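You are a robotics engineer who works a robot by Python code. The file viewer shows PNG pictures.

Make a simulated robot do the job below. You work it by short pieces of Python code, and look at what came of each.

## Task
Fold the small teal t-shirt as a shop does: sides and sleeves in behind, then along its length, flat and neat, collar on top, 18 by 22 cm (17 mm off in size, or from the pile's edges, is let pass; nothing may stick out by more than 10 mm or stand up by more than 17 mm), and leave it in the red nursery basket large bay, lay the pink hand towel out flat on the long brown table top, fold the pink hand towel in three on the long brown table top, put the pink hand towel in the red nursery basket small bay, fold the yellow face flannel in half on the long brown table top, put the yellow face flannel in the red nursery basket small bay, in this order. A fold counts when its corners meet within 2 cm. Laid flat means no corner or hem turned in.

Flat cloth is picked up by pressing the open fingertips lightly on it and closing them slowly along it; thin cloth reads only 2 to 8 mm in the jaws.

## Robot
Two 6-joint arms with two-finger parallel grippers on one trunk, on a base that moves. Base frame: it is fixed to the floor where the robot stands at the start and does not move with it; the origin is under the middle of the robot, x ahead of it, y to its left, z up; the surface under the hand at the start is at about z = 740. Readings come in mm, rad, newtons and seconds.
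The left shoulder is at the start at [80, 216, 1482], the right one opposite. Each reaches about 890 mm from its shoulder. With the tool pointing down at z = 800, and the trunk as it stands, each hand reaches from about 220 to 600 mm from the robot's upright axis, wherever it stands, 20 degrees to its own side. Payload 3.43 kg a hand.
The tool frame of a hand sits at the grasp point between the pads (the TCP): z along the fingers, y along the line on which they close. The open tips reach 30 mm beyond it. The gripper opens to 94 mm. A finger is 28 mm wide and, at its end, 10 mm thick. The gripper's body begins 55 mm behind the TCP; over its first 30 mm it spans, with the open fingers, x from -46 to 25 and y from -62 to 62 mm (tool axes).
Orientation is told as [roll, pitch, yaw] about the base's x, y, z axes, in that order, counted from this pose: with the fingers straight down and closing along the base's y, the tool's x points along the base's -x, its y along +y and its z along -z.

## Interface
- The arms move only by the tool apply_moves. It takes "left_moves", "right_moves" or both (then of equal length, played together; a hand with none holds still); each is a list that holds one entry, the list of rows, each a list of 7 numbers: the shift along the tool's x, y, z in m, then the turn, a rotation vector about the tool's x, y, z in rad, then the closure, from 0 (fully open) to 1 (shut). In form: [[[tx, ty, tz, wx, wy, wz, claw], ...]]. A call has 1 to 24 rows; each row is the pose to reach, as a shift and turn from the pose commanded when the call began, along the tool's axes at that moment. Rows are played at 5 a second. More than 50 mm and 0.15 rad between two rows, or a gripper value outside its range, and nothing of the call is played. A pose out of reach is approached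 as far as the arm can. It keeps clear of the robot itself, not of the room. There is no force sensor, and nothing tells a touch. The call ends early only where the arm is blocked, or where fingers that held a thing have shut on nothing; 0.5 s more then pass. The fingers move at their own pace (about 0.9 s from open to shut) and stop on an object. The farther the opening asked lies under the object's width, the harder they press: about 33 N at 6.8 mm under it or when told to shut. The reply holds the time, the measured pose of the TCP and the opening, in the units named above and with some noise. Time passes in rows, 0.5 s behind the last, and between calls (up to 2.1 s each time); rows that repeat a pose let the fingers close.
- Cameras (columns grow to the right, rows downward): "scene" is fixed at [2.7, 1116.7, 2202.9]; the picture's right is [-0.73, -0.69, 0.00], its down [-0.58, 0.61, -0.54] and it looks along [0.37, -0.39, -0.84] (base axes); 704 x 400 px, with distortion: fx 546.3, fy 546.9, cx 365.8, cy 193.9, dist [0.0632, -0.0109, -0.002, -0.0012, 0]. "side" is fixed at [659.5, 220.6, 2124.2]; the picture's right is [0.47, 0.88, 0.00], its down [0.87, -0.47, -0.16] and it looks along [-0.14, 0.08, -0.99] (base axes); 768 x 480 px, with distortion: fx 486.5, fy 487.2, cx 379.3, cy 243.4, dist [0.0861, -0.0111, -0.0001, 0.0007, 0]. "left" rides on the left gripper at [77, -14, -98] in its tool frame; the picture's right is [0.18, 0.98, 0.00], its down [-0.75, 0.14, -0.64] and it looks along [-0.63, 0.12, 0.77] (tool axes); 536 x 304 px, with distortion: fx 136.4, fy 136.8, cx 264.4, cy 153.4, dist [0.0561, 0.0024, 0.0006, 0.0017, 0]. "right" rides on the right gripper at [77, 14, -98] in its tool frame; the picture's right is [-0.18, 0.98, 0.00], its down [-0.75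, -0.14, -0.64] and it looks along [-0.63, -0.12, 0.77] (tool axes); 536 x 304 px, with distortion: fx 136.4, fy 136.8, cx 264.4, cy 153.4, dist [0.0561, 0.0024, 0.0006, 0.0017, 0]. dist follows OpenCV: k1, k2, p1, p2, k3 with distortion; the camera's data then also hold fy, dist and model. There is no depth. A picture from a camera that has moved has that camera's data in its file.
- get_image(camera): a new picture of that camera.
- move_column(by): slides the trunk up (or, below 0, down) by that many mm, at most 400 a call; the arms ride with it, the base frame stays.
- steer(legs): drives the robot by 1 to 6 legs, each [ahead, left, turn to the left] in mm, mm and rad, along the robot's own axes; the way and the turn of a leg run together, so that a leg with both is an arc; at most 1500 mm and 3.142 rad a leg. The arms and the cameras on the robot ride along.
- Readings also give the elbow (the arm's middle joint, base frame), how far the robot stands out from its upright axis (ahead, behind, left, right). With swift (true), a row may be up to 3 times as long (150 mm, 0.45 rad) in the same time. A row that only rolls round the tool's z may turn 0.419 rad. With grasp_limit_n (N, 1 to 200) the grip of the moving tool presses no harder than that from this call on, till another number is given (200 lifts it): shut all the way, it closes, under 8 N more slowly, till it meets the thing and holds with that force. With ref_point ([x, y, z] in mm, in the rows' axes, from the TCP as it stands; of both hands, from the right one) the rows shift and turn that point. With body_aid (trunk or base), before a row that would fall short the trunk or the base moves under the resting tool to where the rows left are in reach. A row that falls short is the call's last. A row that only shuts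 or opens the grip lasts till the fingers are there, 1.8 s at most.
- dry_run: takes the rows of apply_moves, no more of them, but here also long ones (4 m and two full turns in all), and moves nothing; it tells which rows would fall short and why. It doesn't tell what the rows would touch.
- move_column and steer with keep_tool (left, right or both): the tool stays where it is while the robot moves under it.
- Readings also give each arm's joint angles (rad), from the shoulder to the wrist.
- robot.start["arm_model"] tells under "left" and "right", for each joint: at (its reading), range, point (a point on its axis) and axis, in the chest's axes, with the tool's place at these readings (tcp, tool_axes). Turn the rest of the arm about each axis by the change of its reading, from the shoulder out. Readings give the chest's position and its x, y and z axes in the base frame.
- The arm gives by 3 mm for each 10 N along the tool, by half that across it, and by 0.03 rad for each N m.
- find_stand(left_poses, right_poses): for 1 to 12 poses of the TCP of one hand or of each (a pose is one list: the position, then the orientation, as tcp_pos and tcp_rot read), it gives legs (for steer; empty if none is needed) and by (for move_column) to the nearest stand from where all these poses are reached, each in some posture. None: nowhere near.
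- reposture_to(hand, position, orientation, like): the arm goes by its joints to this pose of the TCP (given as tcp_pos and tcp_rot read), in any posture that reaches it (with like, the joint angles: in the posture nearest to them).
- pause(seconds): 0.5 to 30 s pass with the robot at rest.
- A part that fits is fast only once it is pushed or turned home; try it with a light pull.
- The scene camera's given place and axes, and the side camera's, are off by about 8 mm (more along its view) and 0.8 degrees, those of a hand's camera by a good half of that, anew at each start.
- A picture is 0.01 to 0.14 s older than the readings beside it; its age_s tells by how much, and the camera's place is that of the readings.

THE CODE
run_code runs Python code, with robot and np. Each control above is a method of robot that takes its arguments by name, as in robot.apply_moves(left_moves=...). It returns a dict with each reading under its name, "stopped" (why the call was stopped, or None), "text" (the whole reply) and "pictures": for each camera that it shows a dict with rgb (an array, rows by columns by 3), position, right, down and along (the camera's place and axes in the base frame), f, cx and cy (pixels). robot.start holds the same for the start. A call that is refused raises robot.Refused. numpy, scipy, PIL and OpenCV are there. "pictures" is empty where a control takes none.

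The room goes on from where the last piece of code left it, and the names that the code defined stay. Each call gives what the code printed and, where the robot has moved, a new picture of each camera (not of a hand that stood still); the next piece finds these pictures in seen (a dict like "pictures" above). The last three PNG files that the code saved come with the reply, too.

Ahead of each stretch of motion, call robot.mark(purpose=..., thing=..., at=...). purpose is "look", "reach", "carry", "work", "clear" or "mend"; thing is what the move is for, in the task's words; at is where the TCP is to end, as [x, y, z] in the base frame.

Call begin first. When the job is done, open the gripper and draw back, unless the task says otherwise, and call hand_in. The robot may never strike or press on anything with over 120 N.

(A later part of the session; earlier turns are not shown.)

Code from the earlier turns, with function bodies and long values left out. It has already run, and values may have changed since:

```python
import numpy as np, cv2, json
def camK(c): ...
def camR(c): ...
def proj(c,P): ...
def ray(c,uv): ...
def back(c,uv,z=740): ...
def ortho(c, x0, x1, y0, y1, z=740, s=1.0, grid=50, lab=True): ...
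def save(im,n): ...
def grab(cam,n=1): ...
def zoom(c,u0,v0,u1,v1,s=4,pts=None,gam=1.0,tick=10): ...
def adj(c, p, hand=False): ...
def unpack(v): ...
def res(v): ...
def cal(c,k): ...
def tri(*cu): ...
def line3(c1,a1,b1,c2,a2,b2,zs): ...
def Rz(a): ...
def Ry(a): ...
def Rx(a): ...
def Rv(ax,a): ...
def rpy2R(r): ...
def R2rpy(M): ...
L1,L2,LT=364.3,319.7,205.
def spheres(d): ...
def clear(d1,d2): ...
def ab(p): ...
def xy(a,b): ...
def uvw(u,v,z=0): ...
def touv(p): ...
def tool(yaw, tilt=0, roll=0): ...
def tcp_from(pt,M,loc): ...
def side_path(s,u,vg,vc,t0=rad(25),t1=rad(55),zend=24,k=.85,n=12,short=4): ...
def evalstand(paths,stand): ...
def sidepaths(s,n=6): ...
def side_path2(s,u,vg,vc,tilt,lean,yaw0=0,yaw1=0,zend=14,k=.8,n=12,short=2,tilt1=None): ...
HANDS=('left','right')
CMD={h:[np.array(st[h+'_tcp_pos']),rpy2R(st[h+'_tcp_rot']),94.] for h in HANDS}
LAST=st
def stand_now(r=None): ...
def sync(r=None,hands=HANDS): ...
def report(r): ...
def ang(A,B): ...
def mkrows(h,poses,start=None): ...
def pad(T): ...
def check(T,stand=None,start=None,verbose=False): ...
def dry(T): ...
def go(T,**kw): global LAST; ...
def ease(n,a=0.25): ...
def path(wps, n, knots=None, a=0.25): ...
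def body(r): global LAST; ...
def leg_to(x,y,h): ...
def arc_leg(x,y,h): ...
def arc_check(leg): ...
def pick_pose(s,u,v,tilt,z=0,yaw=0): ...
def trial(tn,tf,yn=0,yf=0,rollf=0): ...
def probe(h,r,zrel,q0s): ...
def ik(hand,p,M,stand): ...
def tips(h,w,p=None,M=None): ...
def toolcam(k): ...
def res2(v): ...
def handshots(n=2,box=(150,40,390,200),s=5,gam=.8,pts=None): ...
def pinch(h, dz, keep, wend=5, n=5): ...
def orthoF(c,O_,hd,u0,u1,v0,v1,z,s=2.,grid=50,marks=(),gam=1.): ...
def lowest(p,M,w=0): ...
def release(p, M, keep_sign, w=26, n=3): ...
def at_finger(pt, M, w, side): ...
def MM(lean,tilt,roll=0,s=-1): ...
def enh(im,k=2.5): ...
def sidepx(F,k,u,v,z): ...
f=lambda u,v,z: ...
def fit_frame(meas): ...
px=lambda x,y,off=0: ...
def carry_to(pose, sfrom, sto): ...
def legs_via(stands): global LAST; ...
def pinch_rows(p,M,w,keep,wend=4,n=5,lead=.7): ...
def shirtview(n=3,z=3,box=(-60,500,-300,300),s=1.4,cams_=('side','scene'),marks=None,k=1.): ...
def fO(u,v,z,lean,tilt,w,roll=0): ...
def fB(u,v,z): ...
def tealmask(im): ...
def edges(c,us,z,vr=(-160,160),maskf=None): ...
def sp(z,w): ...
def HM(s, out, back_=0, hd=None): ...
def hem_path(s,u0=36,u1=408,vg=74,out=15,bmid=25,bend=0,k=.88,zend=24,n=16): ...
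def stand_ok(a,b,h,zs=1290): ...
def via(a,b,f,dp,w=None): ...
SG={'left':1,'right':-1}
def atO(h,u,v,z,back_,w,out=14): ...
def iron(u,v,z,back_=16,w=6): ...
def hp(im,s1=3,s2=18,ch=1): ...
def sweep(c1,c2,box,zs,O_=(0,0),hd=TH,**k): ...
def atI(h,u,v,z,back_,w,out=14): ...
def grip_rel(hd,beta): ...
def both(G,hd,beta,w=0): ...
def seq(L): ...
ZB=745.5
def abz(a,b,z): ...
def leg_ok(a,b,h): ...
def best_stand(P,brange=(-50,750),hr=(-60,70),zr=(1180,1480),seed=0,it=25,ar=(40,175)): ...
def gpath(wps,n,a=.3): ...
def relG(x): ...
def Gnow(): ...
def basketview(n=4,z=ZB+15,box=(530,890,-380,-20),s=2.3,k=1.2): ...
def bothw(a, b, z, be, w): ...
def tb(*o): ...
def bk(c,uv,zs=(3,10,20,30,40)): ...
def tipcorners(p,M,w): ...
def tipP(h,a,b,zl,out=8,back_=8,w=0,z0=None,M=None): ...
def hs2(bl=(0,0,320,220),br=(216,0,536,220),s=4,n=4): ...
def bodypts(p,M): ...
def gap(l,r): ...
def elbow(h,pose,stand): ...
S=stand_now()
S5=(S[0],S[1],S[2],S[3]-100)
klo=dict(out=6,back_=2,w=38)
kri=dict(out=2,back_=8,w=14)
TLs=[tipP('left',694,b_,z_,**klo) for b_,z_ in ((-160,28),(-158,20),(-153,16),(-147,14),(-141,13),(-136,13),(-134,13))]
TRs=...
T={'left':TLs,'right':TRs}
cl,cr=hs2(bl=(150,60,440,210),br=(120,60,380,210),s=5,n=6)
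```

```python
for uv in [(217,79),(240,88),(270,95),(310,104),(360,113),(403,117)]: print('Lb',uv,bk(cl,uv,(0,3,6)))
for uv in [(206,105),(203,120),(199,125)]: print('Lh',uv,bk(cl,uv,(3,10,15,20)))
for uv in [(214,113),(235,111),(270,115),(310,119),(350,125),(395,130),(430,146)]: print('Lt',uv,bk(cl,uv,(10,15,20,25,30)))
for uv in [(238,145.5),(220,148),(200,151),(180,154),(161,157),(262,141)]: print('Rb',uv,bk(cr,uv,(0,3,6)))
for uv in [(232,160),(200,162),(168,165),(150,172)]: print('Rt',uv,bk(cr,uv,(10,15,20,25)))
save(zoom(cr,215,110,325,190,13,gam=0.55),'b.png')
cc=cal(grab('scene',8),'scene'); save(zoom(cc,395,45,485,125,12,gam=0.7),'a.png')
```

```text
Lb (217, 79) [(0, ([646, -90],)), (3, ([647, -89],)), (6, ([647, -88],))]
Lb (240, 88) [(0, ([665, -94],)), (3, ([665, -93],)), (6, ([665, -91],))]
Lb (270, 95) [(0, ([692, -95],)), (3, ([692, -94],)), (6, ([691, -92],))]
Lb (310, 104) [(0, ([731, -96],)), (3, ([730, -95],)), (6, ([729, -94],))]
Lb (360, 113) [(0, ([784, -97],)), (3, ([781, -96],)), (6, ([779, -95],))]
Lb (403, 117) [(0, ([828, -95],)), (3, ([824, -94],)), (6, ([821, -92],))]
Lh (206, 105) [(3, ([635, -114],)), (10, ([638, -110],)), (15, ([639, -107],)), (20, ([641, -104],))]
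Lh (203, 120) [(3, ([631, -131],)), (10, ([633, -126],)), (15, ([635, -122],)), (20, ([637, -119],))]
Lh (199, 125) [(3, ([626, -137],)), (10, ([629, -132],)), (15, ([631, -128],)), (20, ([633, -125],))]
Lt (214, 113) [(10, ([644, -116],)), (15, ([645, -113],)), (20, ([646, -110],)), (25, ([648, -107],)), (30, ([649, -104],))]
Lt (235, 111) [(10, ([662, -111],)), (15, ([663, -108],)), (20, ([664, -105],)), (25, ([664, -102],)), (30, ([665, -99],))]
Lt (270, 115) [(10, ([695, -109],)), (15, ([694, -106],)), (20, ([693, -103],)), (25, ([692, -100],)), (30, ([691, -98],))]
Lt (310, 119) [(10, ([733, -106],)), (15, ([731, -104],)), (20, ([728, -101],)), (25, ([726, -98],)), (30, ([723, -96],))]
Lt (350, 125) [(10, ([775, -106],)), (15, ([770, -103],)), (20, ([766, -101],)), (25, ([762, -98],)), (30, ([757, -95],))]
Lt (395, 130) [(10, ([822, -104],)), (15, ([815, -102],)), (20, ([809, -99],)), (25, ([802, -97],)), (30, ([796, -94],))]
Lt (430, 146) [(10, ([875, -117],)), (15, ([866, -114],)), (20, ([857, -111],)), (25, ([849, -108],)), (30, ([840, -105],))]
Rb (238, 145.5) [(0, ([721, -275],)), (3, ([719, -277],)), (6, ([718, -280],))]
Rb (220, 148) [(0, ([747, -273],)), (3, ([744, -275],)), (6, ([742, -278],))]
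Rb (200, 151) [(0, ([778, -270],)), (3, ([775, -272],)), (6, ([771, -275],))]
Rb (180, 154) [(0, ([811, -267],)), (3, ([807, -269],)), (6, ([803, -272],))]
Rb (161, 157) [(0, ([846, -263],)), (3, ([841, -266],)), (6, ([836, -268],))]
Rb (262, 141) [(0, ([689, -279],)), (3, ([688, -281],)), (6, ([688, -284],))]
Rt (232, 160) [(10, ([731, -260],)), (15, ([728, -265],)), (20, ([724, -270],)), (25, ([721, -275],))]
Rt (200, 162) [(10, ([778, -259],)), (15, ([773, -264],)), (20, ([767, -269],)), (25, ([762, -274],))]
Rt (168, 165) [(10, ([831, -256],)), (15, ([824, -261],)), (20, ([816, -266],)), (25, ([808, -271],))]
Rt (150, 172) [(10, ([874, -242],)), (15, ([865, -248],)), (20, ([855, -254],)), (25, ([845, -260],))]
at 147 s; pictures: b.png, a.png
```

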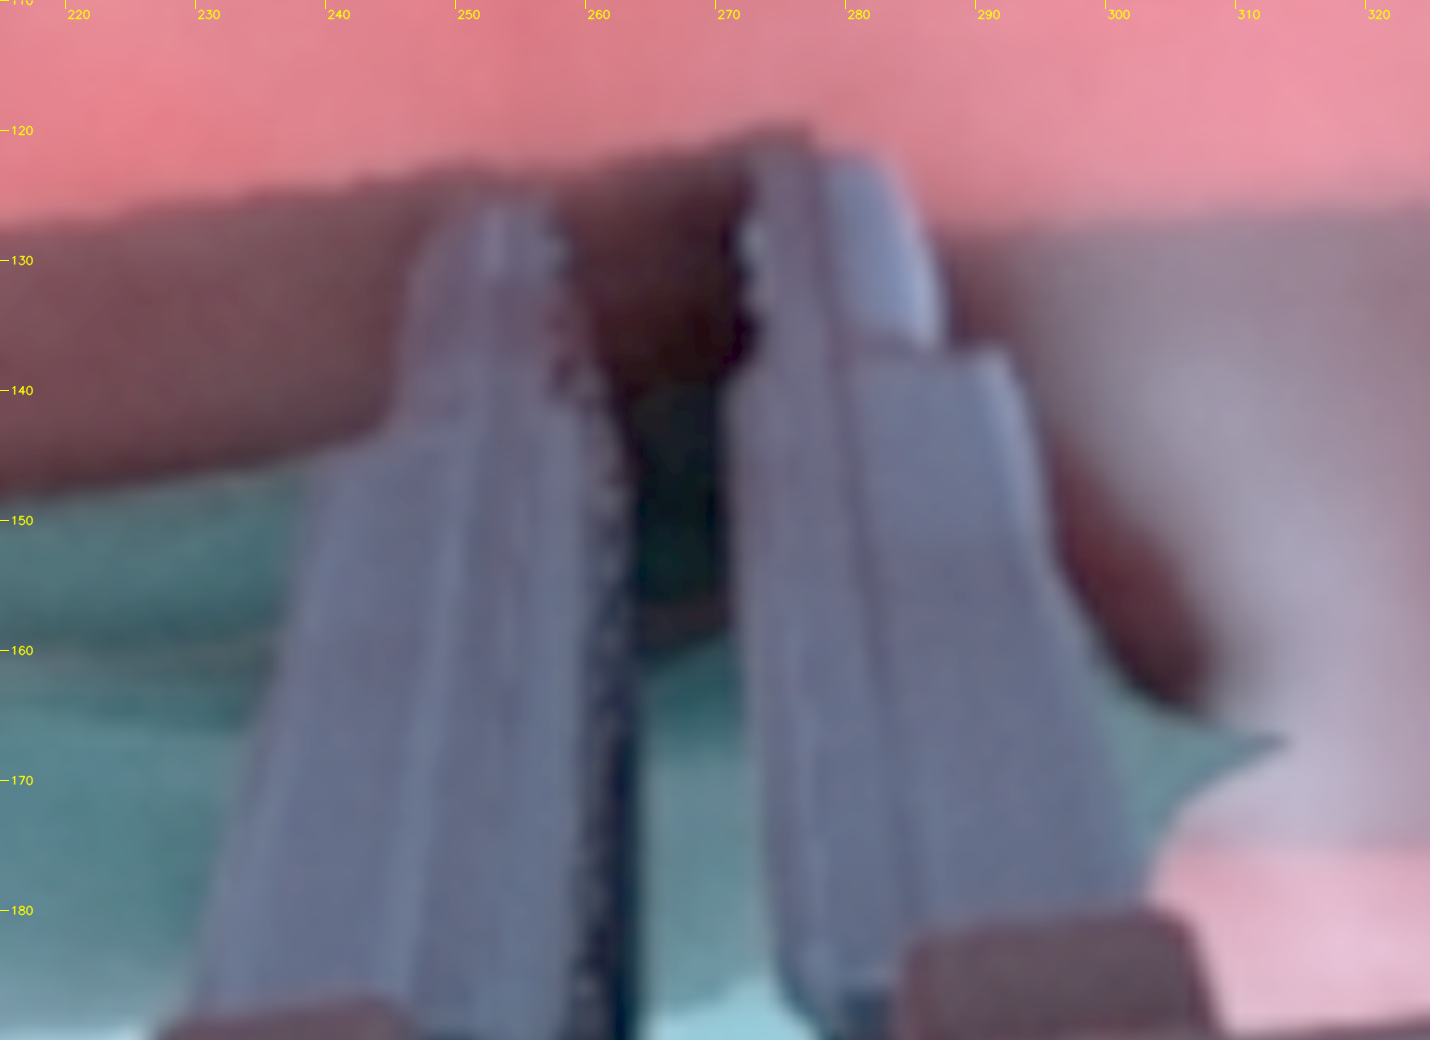

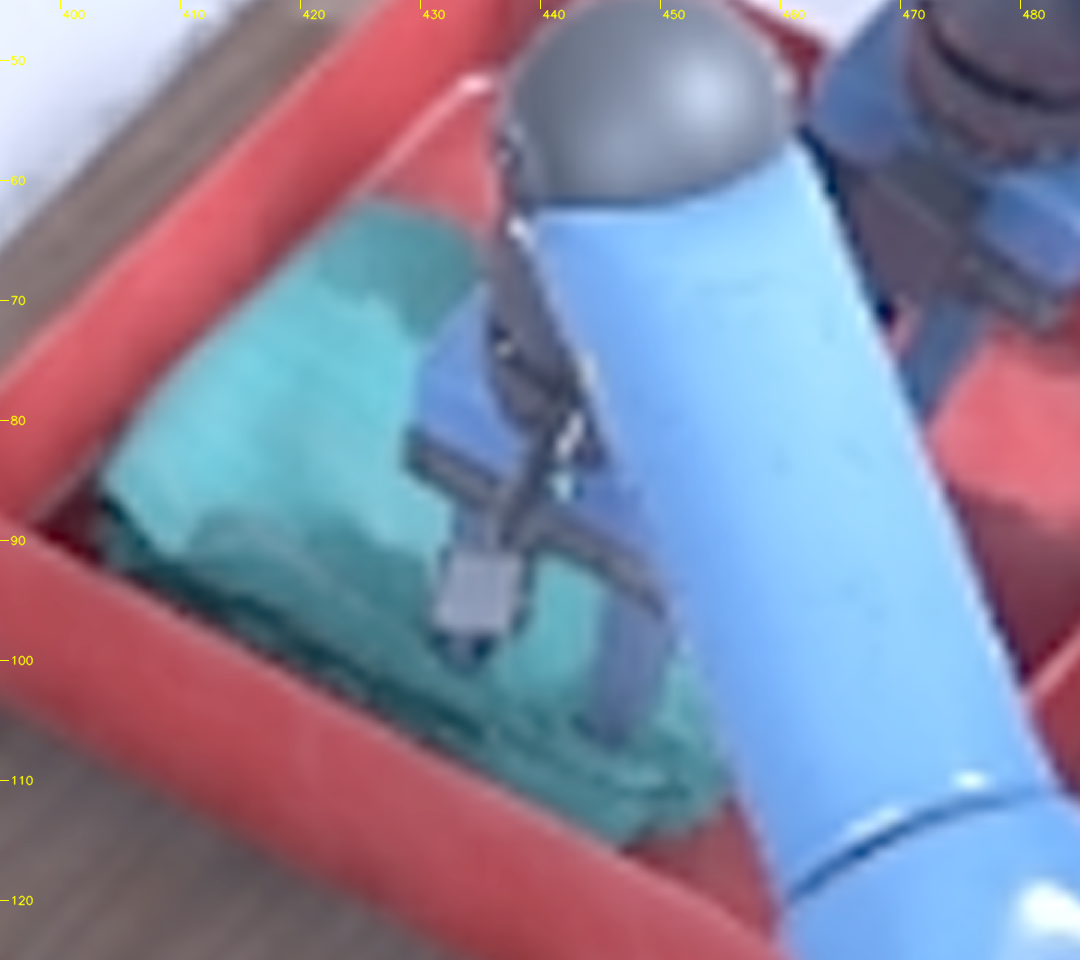

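```python
kri2=dict(out=1,back_=14,w=0)
TRs=[tipP('right',682,-292,13,out=2,back_=10,w=9),tipP('right',684,-285,14,out=1,back_=12,w=3),tipP('right',685,-282,7,**kri2),tipP('right',685,-278,4.5,**kri2),tipP('right',685,-274,4,**kri2),tipP('right',685,-272,2.2,**kri2)]
TRs+= [tipP('right',685,-272,1.8,**kri2)]*5
TLs=[tipP('left',694,b_,z_,**klo) for b_,z_ in ((-134,11),(-134,9),(-134,9),(-134,9),(-134,9),(-134,9),(-132,11),(-127,11),(-122,10.5),(-117,10),(-114,10))]
T={'left':TLs,'right':TRs}
check(T); print(min(gap(l,r_) for l,r_ in zip(TLs,TRs)))
robot.mark(purpose='mend',thing='small teal t-shirt',at=[float(x) for x in T['left'][-1][0]])
r=go(T)
cl,cr=hs2(bl=(150,70,440,210),br=(120,90,340,210),s=5,n=6)
basketview(4,ZB+10)
```

```text
rows 11 margin {'left': 0.17, 'right': 0.16} clear 22 step 8.5 0.039
57
t 149.9 stopped None stand [ 157.2    -16.7     -0.017 1229.5  ]
  left [700.  -40.7 787.9] err [-0.6 -0.1  0.1] [-0.     0.     0.006] w 38.2 q [-0.435, 0.442, 0.0, 1.478, 0.073, -1.834, -0.993]
  right [ 701.2 -202.7  780.1] err [-0.5  0.3  1. ] [-0.001  0.003  0.001] w 0.0 q [-0.072, 0.218, 0.0, 1.772, 0.028, -1.749, -1.613]
at 150 s; pictures: scene, right, left, side, a.png, b.png, c.png
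```

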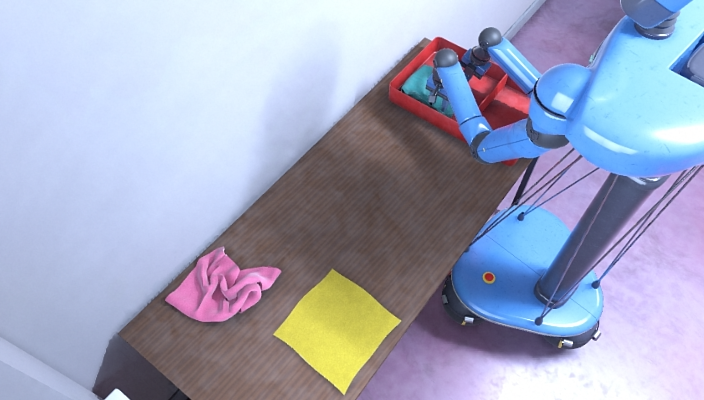

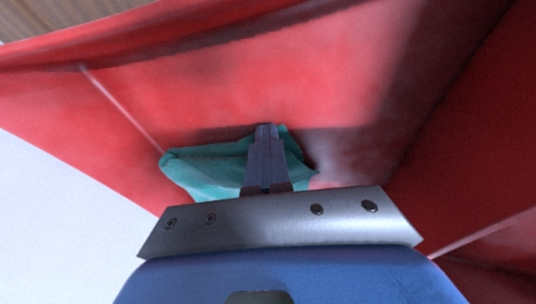

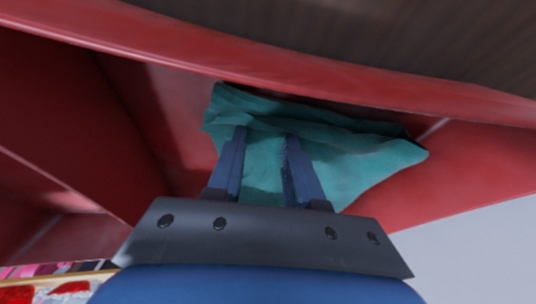

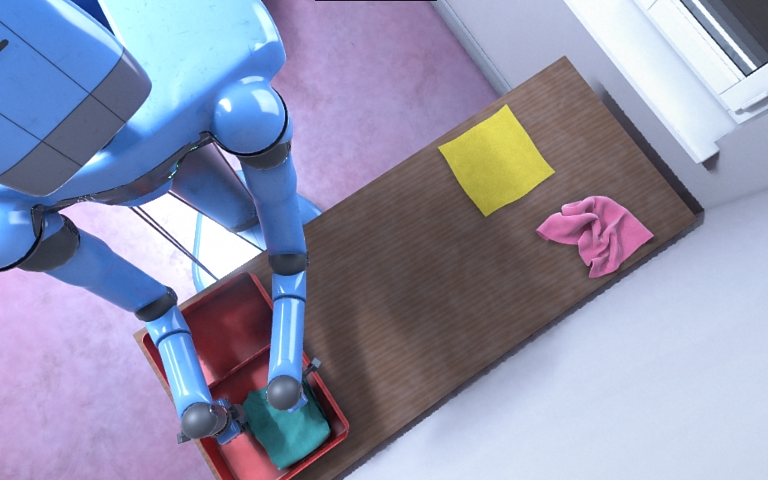

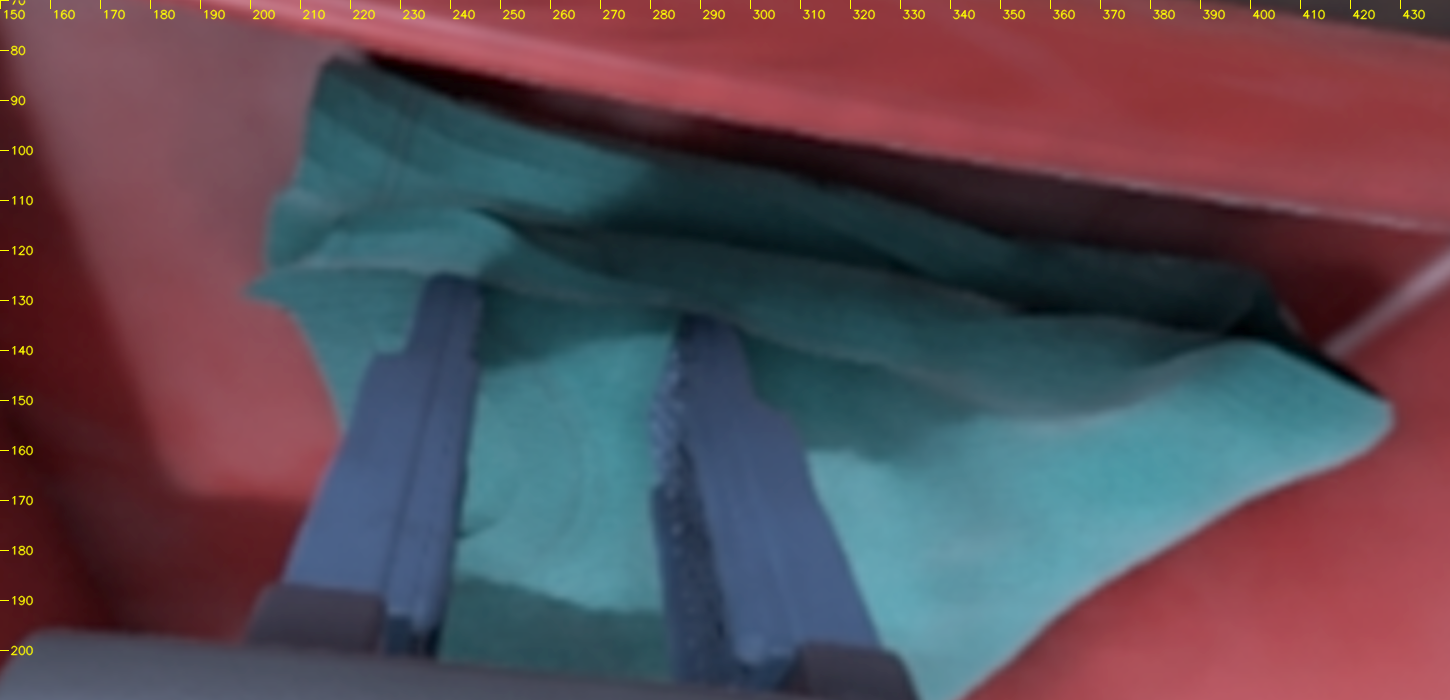

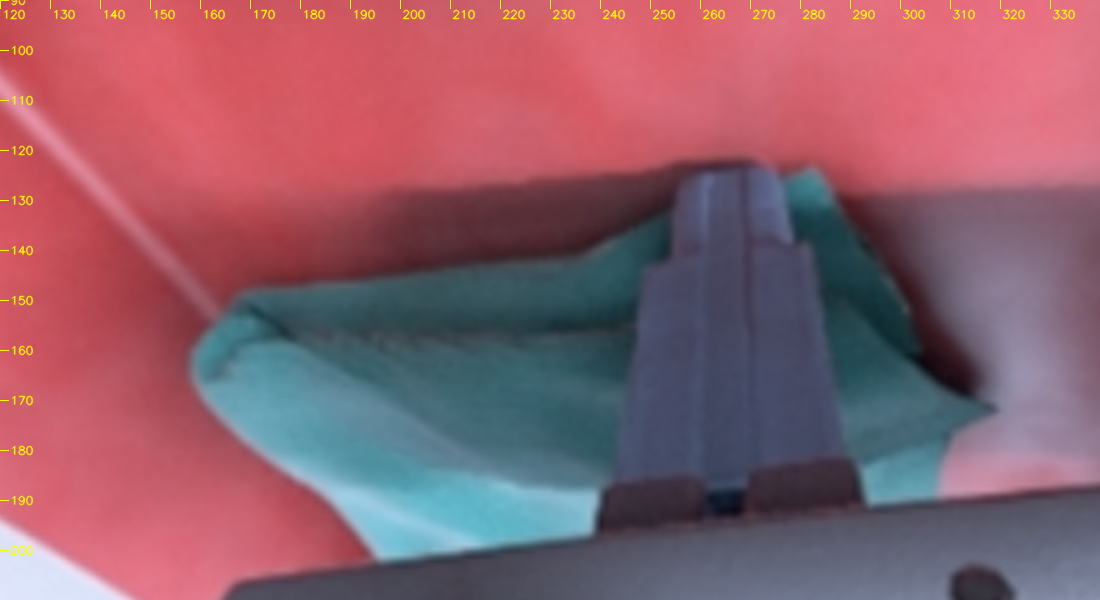

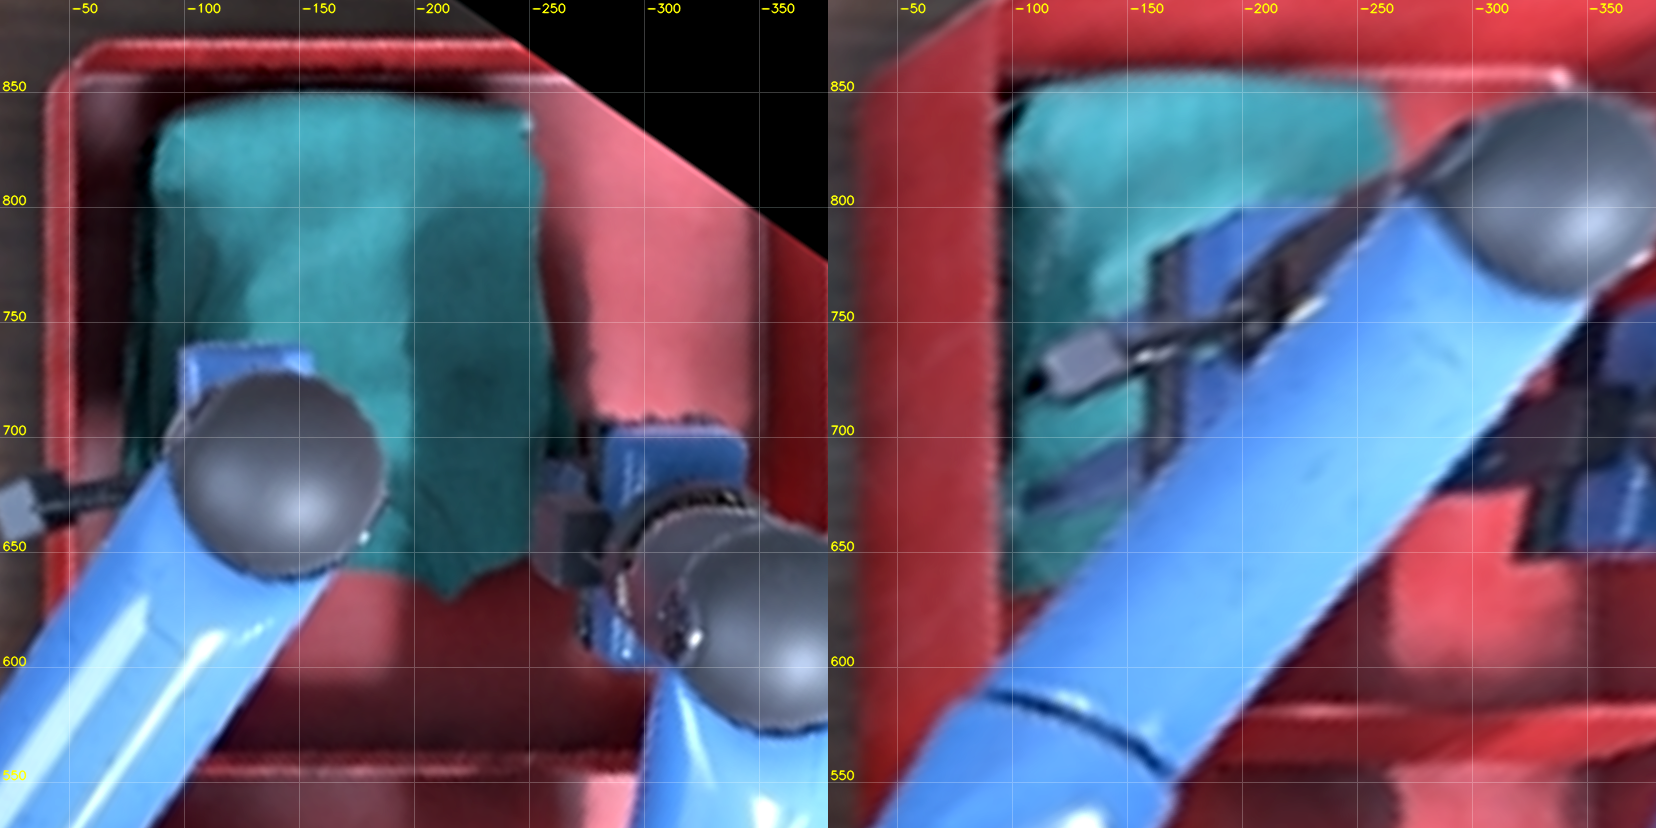

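```python
kf=dict(out=26,back_=4,w=0)
TLs=path([tuple(CMD['left']),tipP('left',694,-122,16,**klo),tipP('left',700,-126,42,**klo),tipP('left',765,-150,62,out=15,back_=3,w=15),tipP('left',800,-205,58,**kf)],8)
TRs=[tuple(CMD['right'])]*8
T={'left':TLs,'right':TRs}
check(T); print([gap(l,r_) for l,r_ in zip(TLs,TRs)]); dry(T)
robot.mark(purpose='mend',thing='small teal t-shirt',at=[float(x) for x in T['left'][-1][0]])
r=go({'left':TLs})
cl,cr=hs2(bl=(0,0,400,210),br=(120,90,340,210),s=4,n=6)
basketview(4,ZB+10)
```

```text
rows 8 margin {'left': 0.11, 'right': 0.26} clear 34 step 28.6 0.074
[68, 65, 64, 60, 56, 46, 33, 28]
every row is in reach
t 152.0 stopped None stand [ 157.3    -16.8     -0.017 1229.5  ]
  left [ 814.  -110.6  837.1] err [ 0.6  0.  -0.1] [0.002 0.005 0.005] w 0.0 q [-0.363, 0.757, 0.0, 1.023, 0.368, -1.508, -1.073]
  right [ 701.1 -202.6  780.1] err [-0.6  0.4  1. ] [-0.001  0.003  0.001] w 0.0 q [-0.072, 0.218, 0.0, 1.772, 0.028, -1.749, -1.613]
at 152 s; pictures: scene, left, side, a.png, b.png, c.png
```

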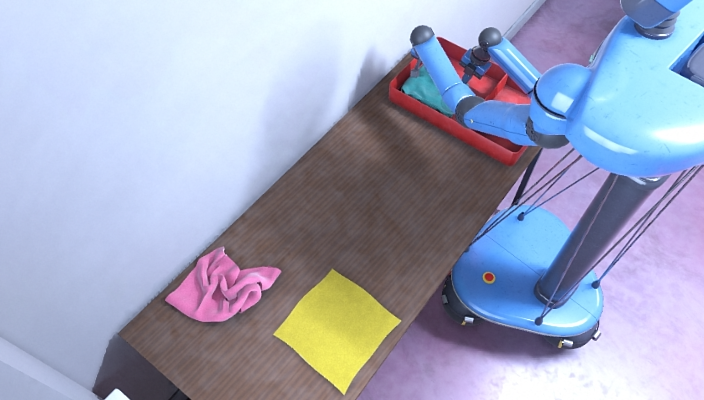

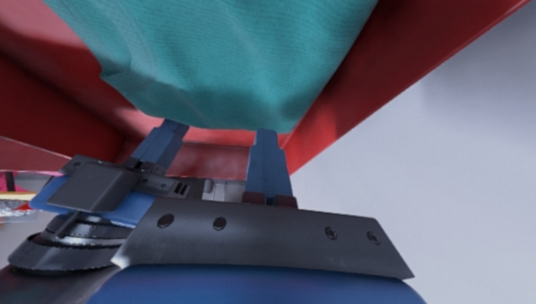

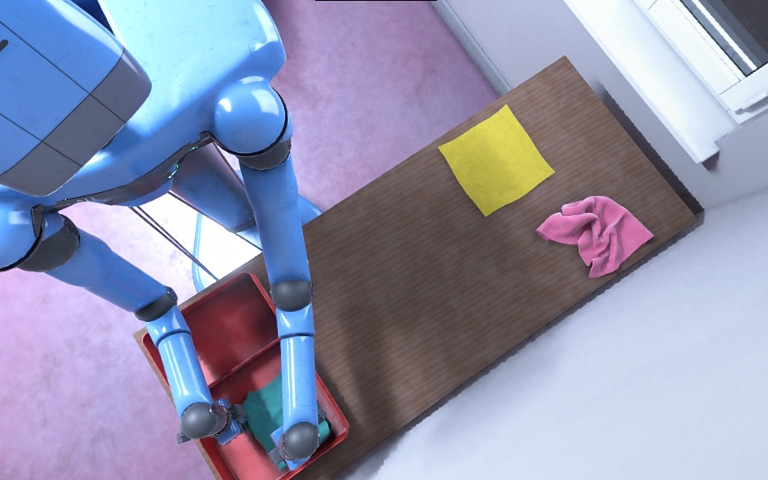

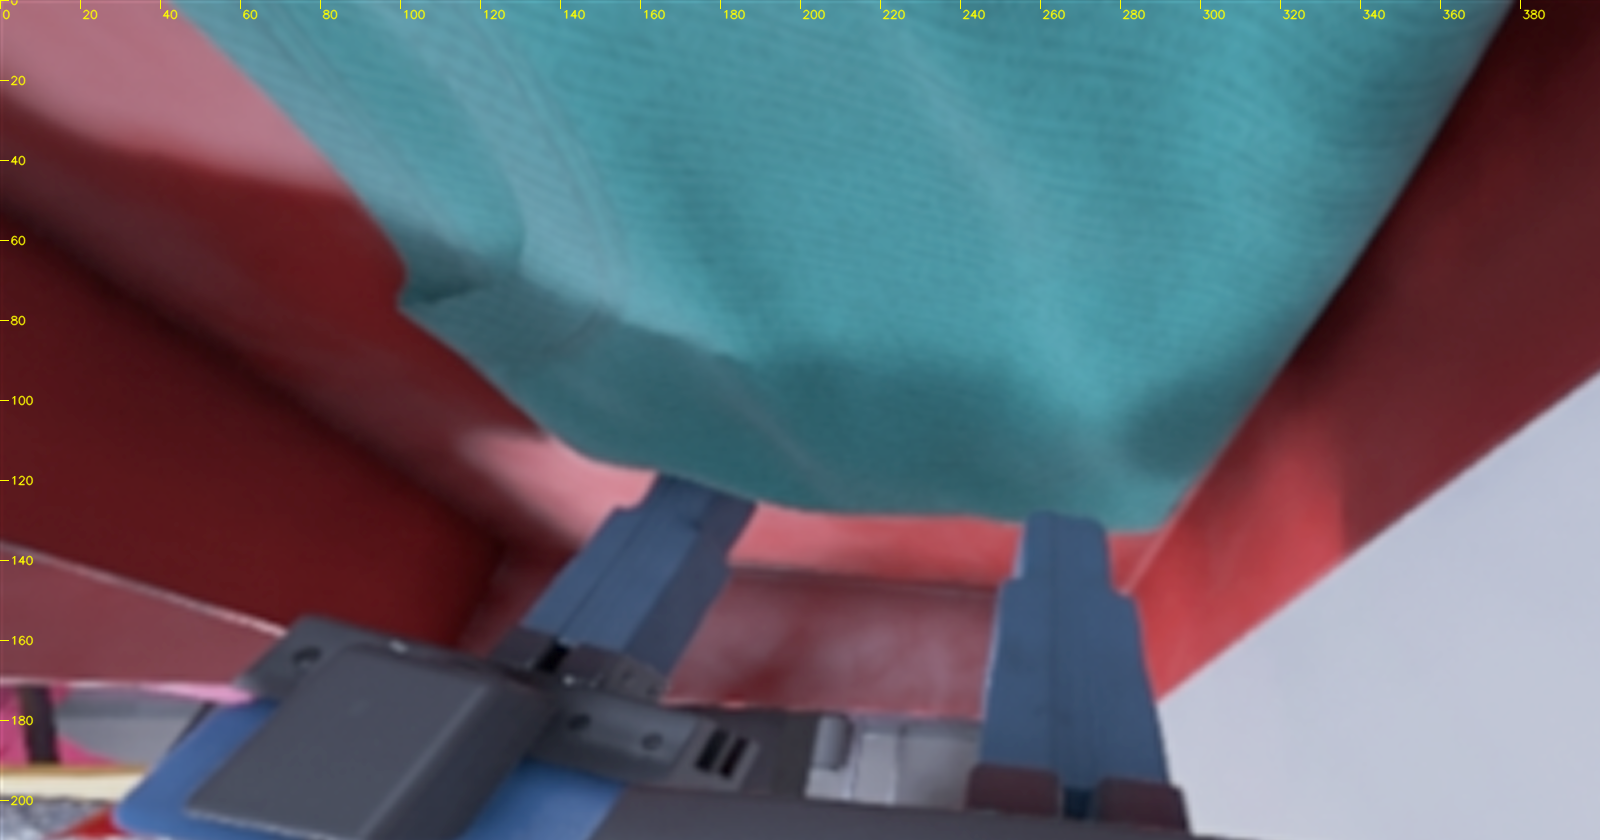

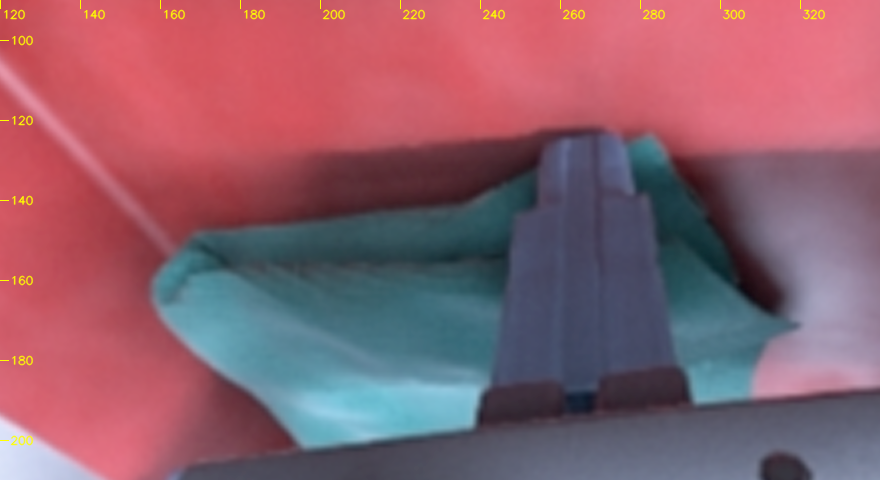

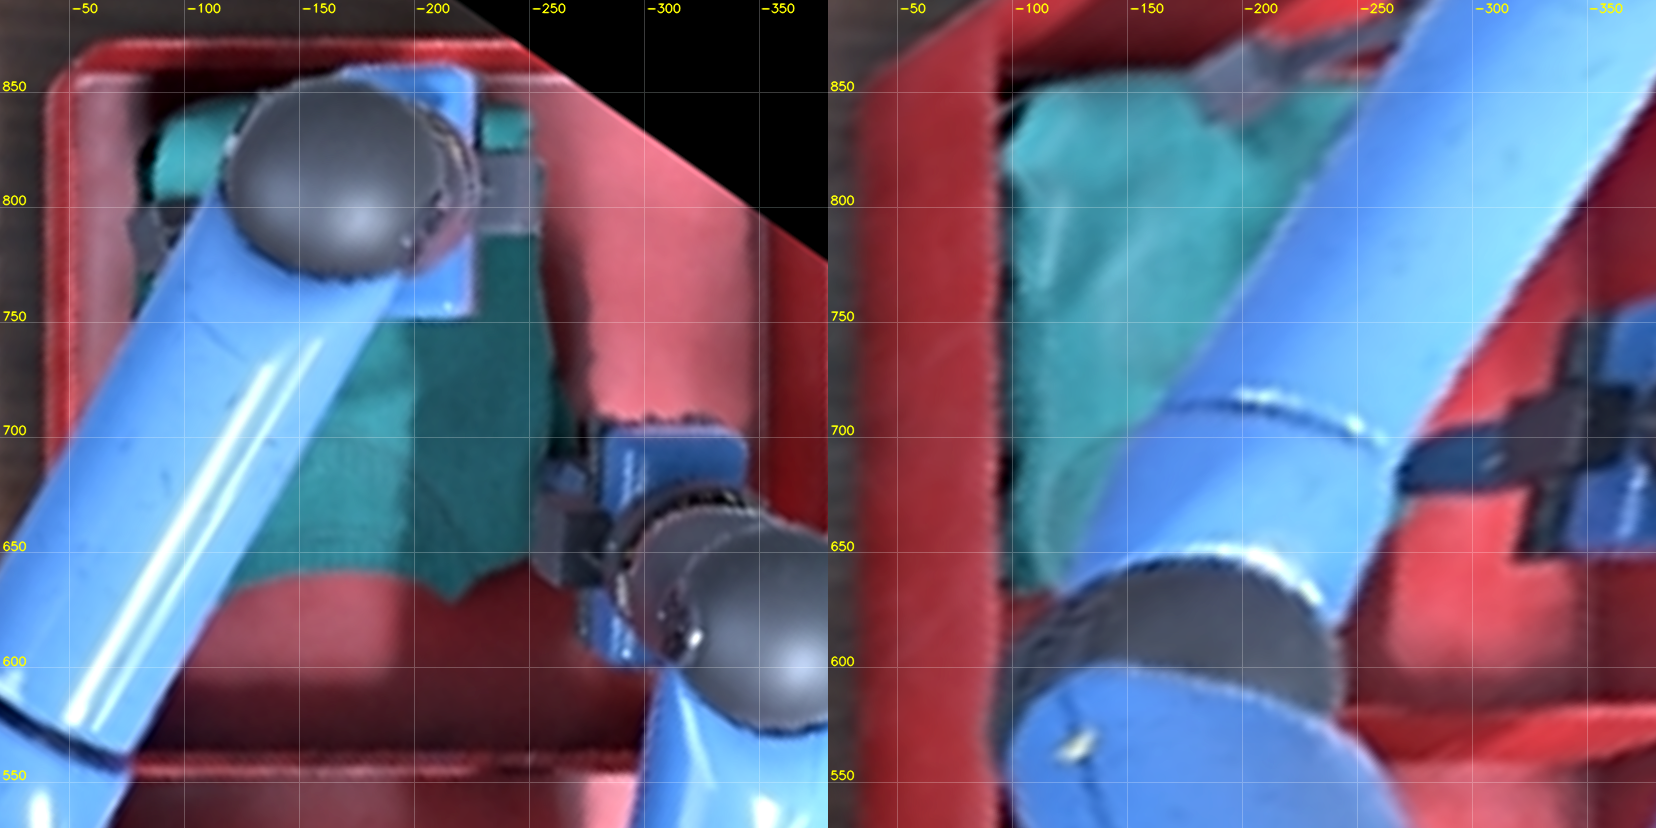

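```python
print('hem corner',bk(cr,(282,124),(0,4)),'flap',bk(cr,(303,160),(3,8,13)),'tip',bk(cr,(319,171),(3,)))
kf=dict(out=26,back_=4,w=0)
TLs=path([tuple(CMD['left']),tipP('left',802,-238,36,**kf),tipP('left',803,-245,16,**kf),tipP('left',803,-245,8,**kf)],5)+[tipP('left',a_,-245,7.5,**kf) for a_ in (803.5,804.5,805.5,806.5,807)]
TRs=[tuple(CMD['right'])]*5+[tipP('right',a_,b_,1.6,**kri2) for a_,b_ in ((683,-272),(679,-271.5),(674,-271),(669,-270.5),(666,-270))]
T={'left':TLs,'right':TRs}
check(T); print([gap(l,r_) for l,r_ in zip(TLs,TRs)]); dry(T)
```

```text
hem corner [(0, ([668, -281],)), (4, ([668, -283],))] flap [(3, ([648, -234],)), (8, ([648, -239],)), (13, ([648, -244],))] tip [(3, ([630, -217],))]
rows 10 margin {'left': 0.04, 'right': 0.25} clear 13 step 16.5 0.0
[21, 18, 16, 12, 11, 13, 18, 24, 30, 33]
every row is in reach
at 152 s; pictures: scene, side
```

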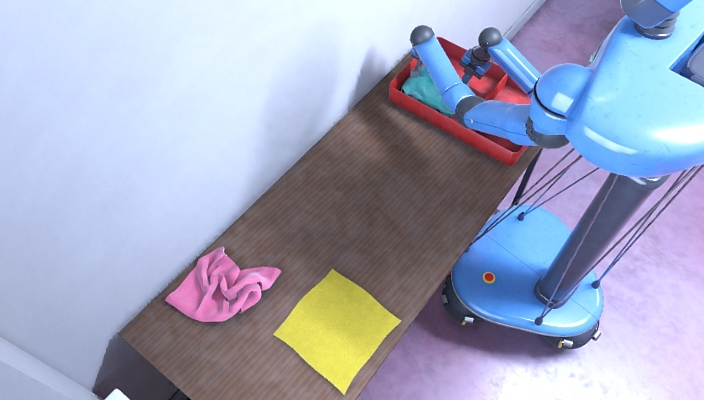

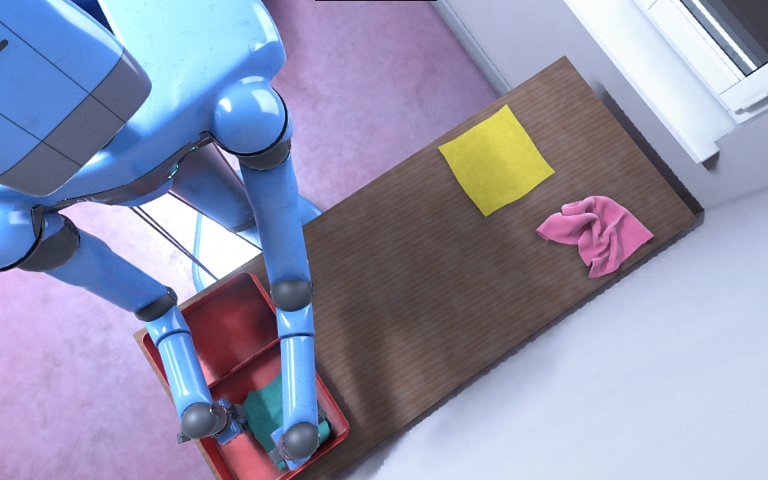

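```python
kri3=dict(out=1,back_=19,w=0)
TRs=[tipP('right',685,-272,1.8,out=1,back_=b_) for b_ in (15.5,17.5,19,19,19)]+[tipP('right',a_,b_,1.6,**kri3) for a_,b_ in ((683,-272),(679,-271.5),(674,-271),(669,-270.5),(666,-270))]
T={'left':TLs,'right':TRs}
check(T); print([gap(l,r_) for l,r_ in zip(TLs,TRs)])
robot.mark(purpose='mend',thing='small teal t-shirt',at=[float(x) for x in T['right'][-1][0]])
r=go(T)
cl,cr=hs2(bl=(0,0,400,210),br=(120,90,340,210),s=4,n=6)
save(zoom(cr,130,100,340,200,7,gam=0.7),'b.png')
basketview(4,ZB+10)
```

```text
rows 10 margin {'left': 0.04, 'right': 0.29} clear 21 step 16.5 0.035
[24, 25, 23, 20, 19, 21, 26, 32, 38, 42]
t 154.7 stopped None stand [ 157.1    -16.6     -0.017 1229.5  ]
  left [ 823.9 -149.5  786.7] err [-0.4  0.2 -0. ] [0.002 0.005 0.006] w 0.0 q [-0.415, 0.888, 0.0, 0.613, 0.375, -1.229, -1.126]
  right [ 679.7 -202.6  780.2] err [-0.4  0.6  1.3] [ 0.    -0.005  0.002] w 0.0 q [-0.072, 0.11, 0.0, 1.897, 0.033, -1.67, -1.614]
at 155 s; pictures: scene, right, left, side, a.png, b.png, c.png
```

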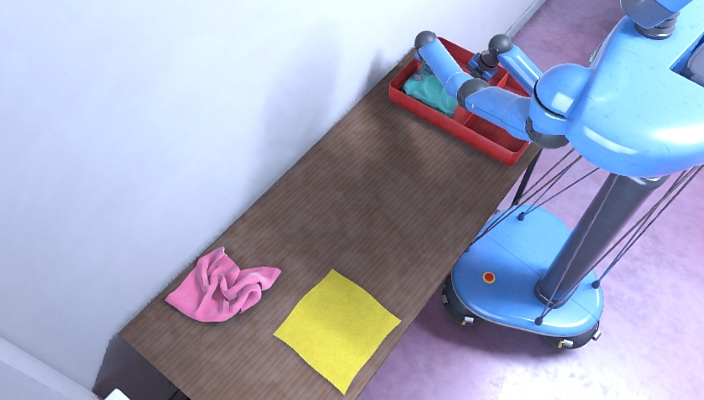

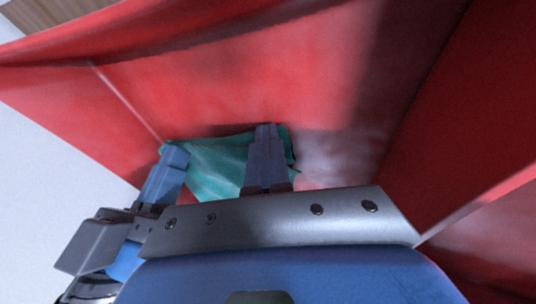

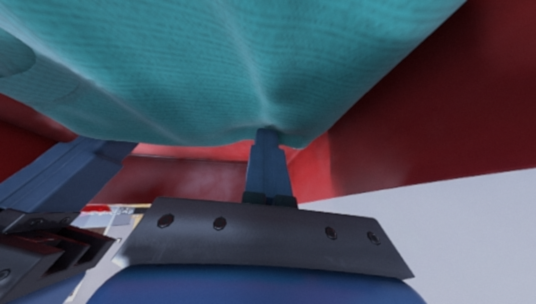

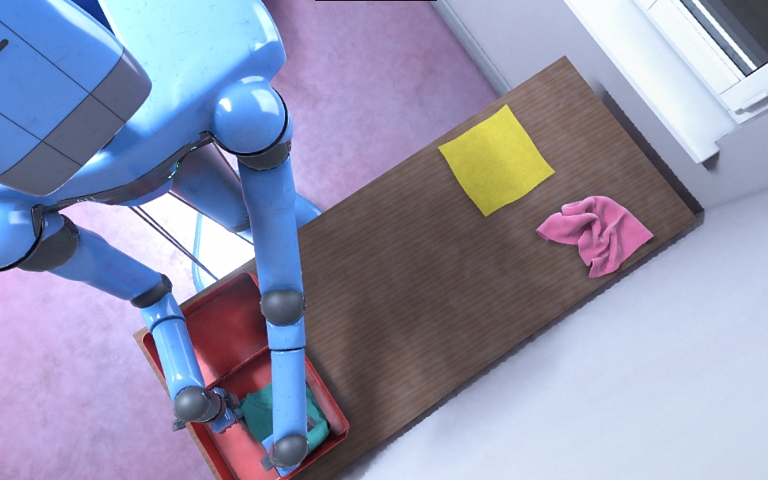

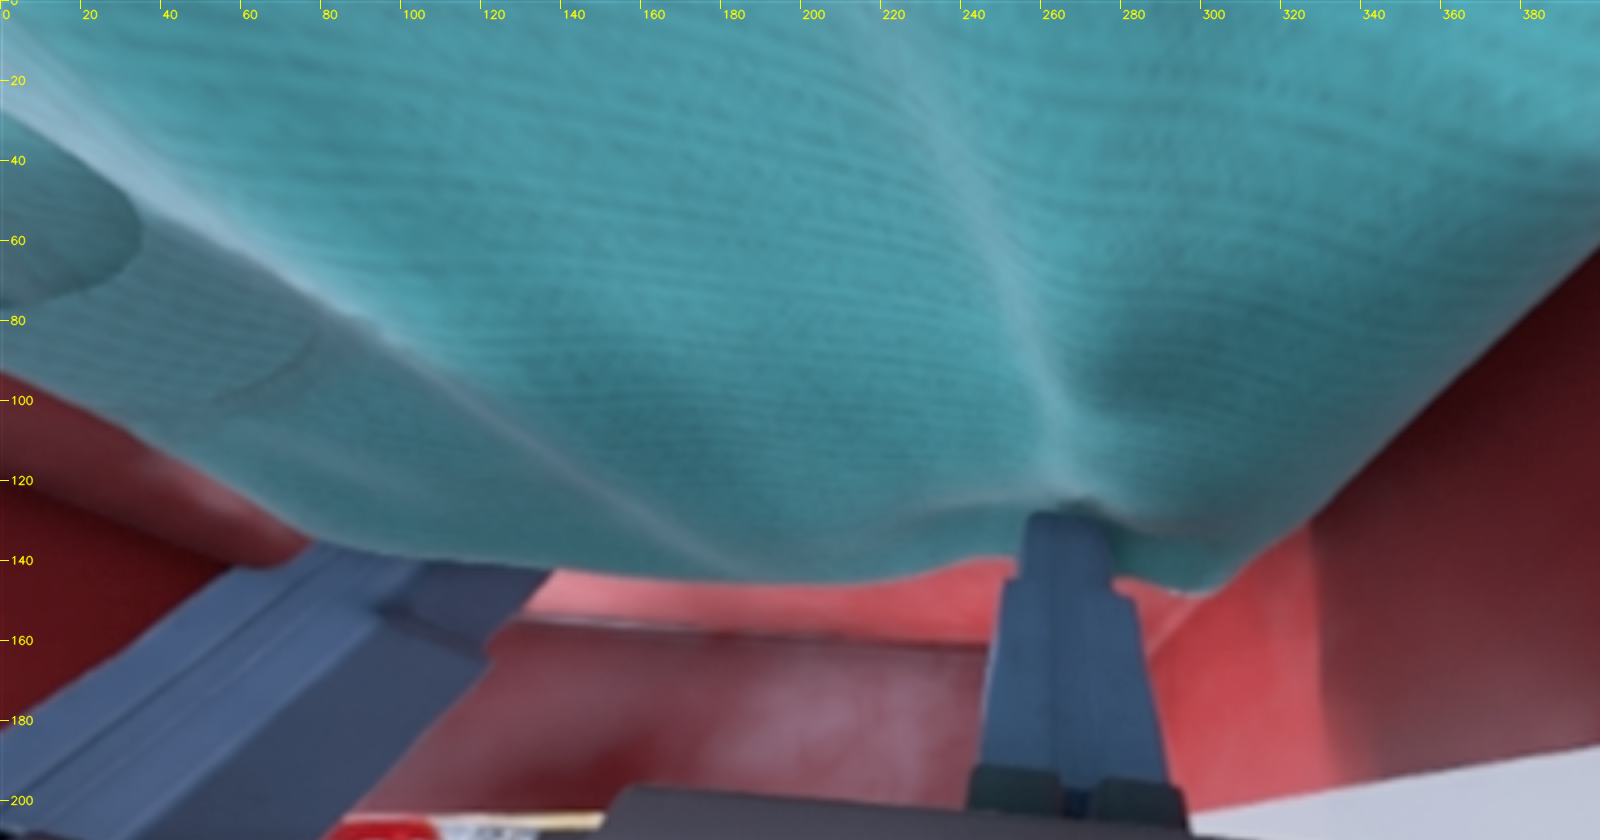

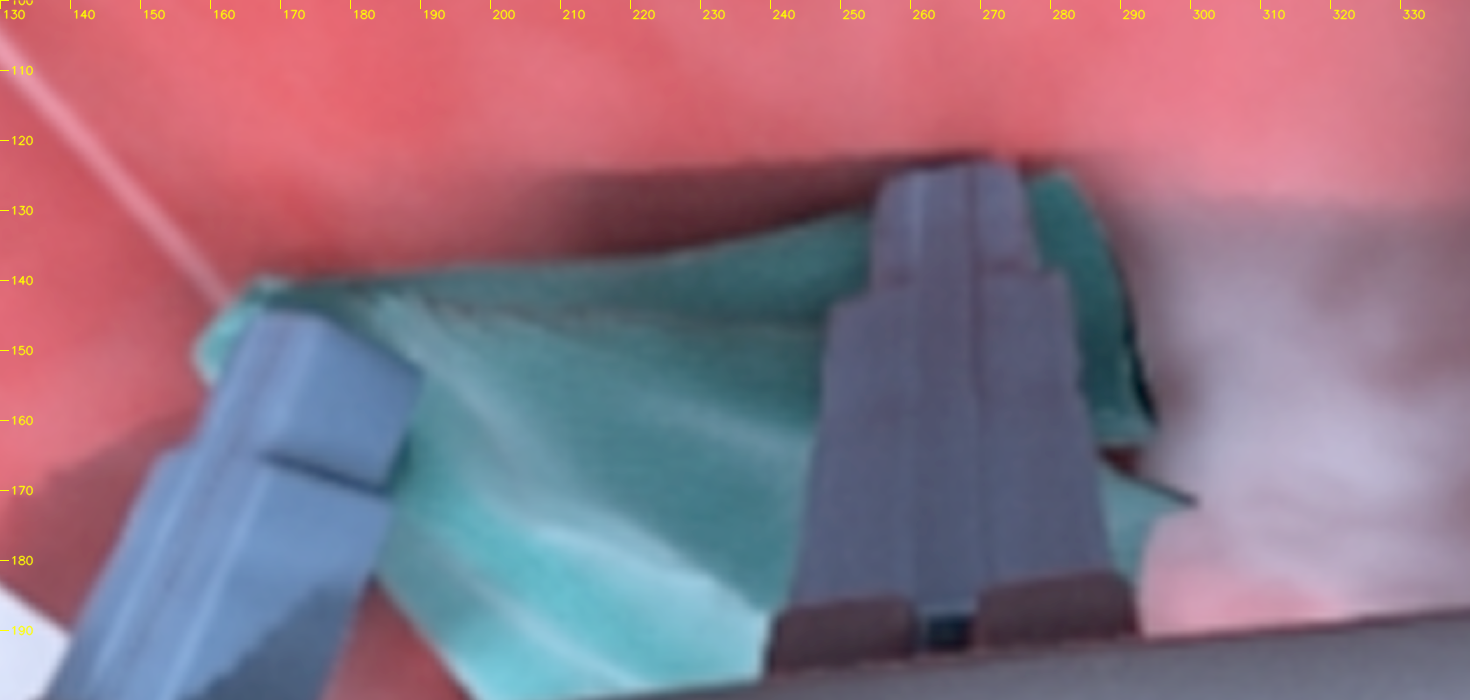

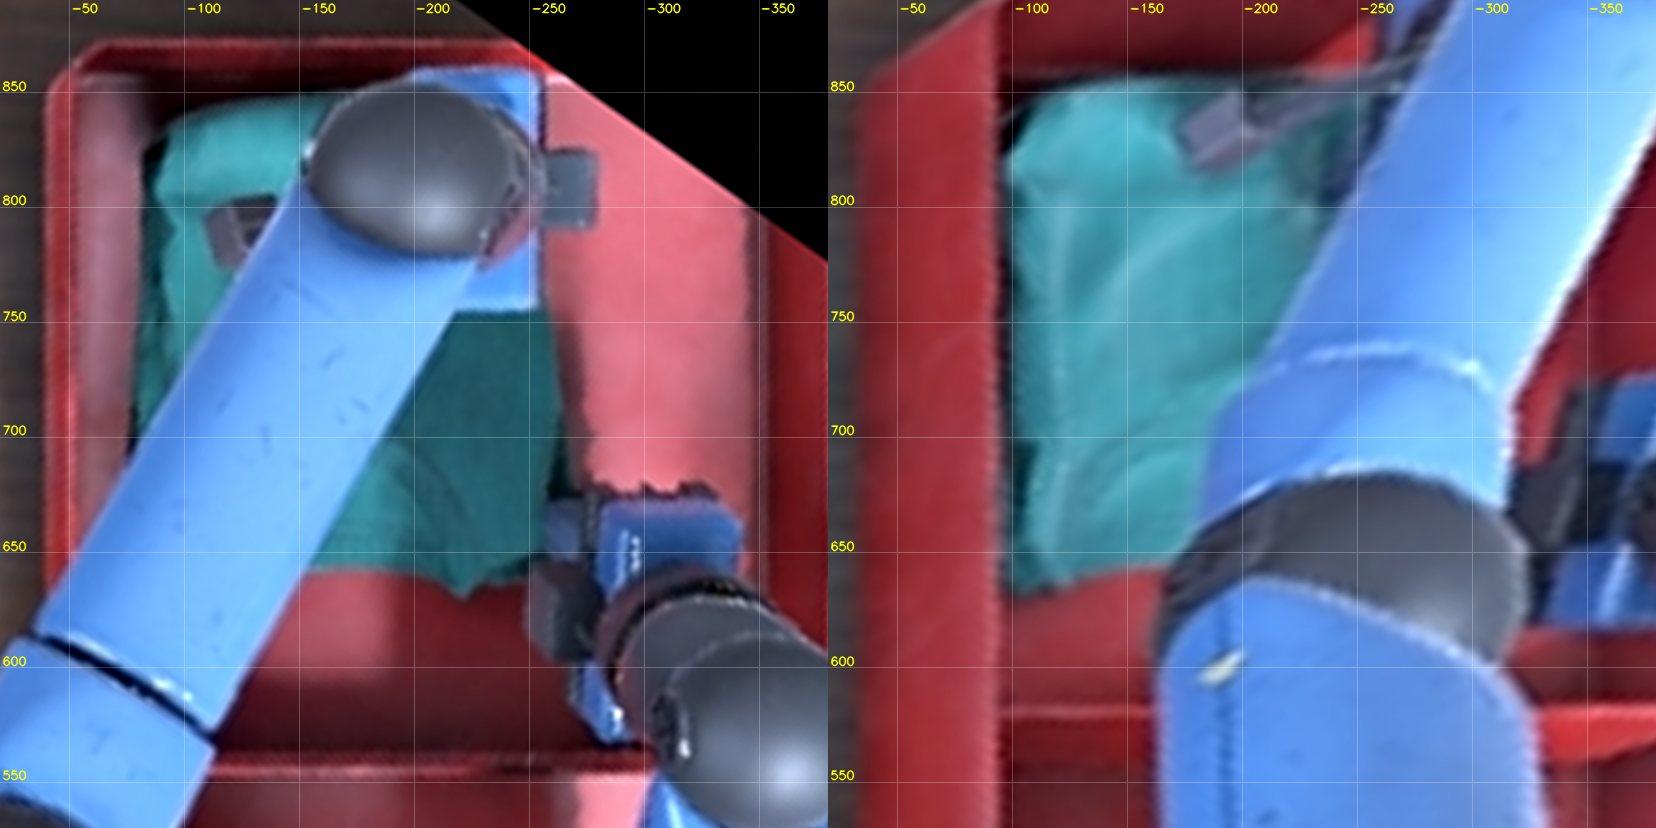

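```python
f=[0.12,0.35,0.65,0.88,1]
TLs=[tipP('left',807-5*x,-245-28*x,7.2,out=26+2*x,back_=4+4*x) for x in f]
TRs=[tipP('right',666-1*x,-270-28*x,1.8,out=1,back_=19-2*x) for x in f]
T={'left':TLs,'right':TRs}
check(T); print([gap(l,r_) for l,r_ in zip(TLs,TRs)]); dry(T)
ksq=dict(out=1,back_=1,w=36)
L2_=path([TLs[-1],tipP('left',800,-268,34,out=27,back_=8),tipP('left',770,-190,62,out=16,back_=6,w=15),tipP('left',705,-90,55,out=3,back_=2,w=34),tipP('left',690,-78,30,**ksq)],10)
R2_=path([TRs[-1],tipP('right',665,-300,18,out=1,back_=16),tipP('right',670,-315,32,out=1,back_=12,w=12),tipP('right',684,-328,36,out=1,back_=4,w=30),tipP('right',688,-329,30,**ksq)],10)
T2={'left':L2_,'right':R2_}
check(T2); print([gap(l,r_) for l,r_ in zip(L2_,R2_)])
```

```text
rows 5 margin {'left': 0.04, 'right': 0.3} clear 29 step 8.4 0.023
[40, 37, 32, 29, 28]
every row is in reach
rows 10 margin {'left': 0.03, 'right': 0.02} clear 28 step 34.8 0.075
[28, 25, 21, 50, 78, 106, 132, 150, 159, 162]
at 155 s; pictures: scene, side
```

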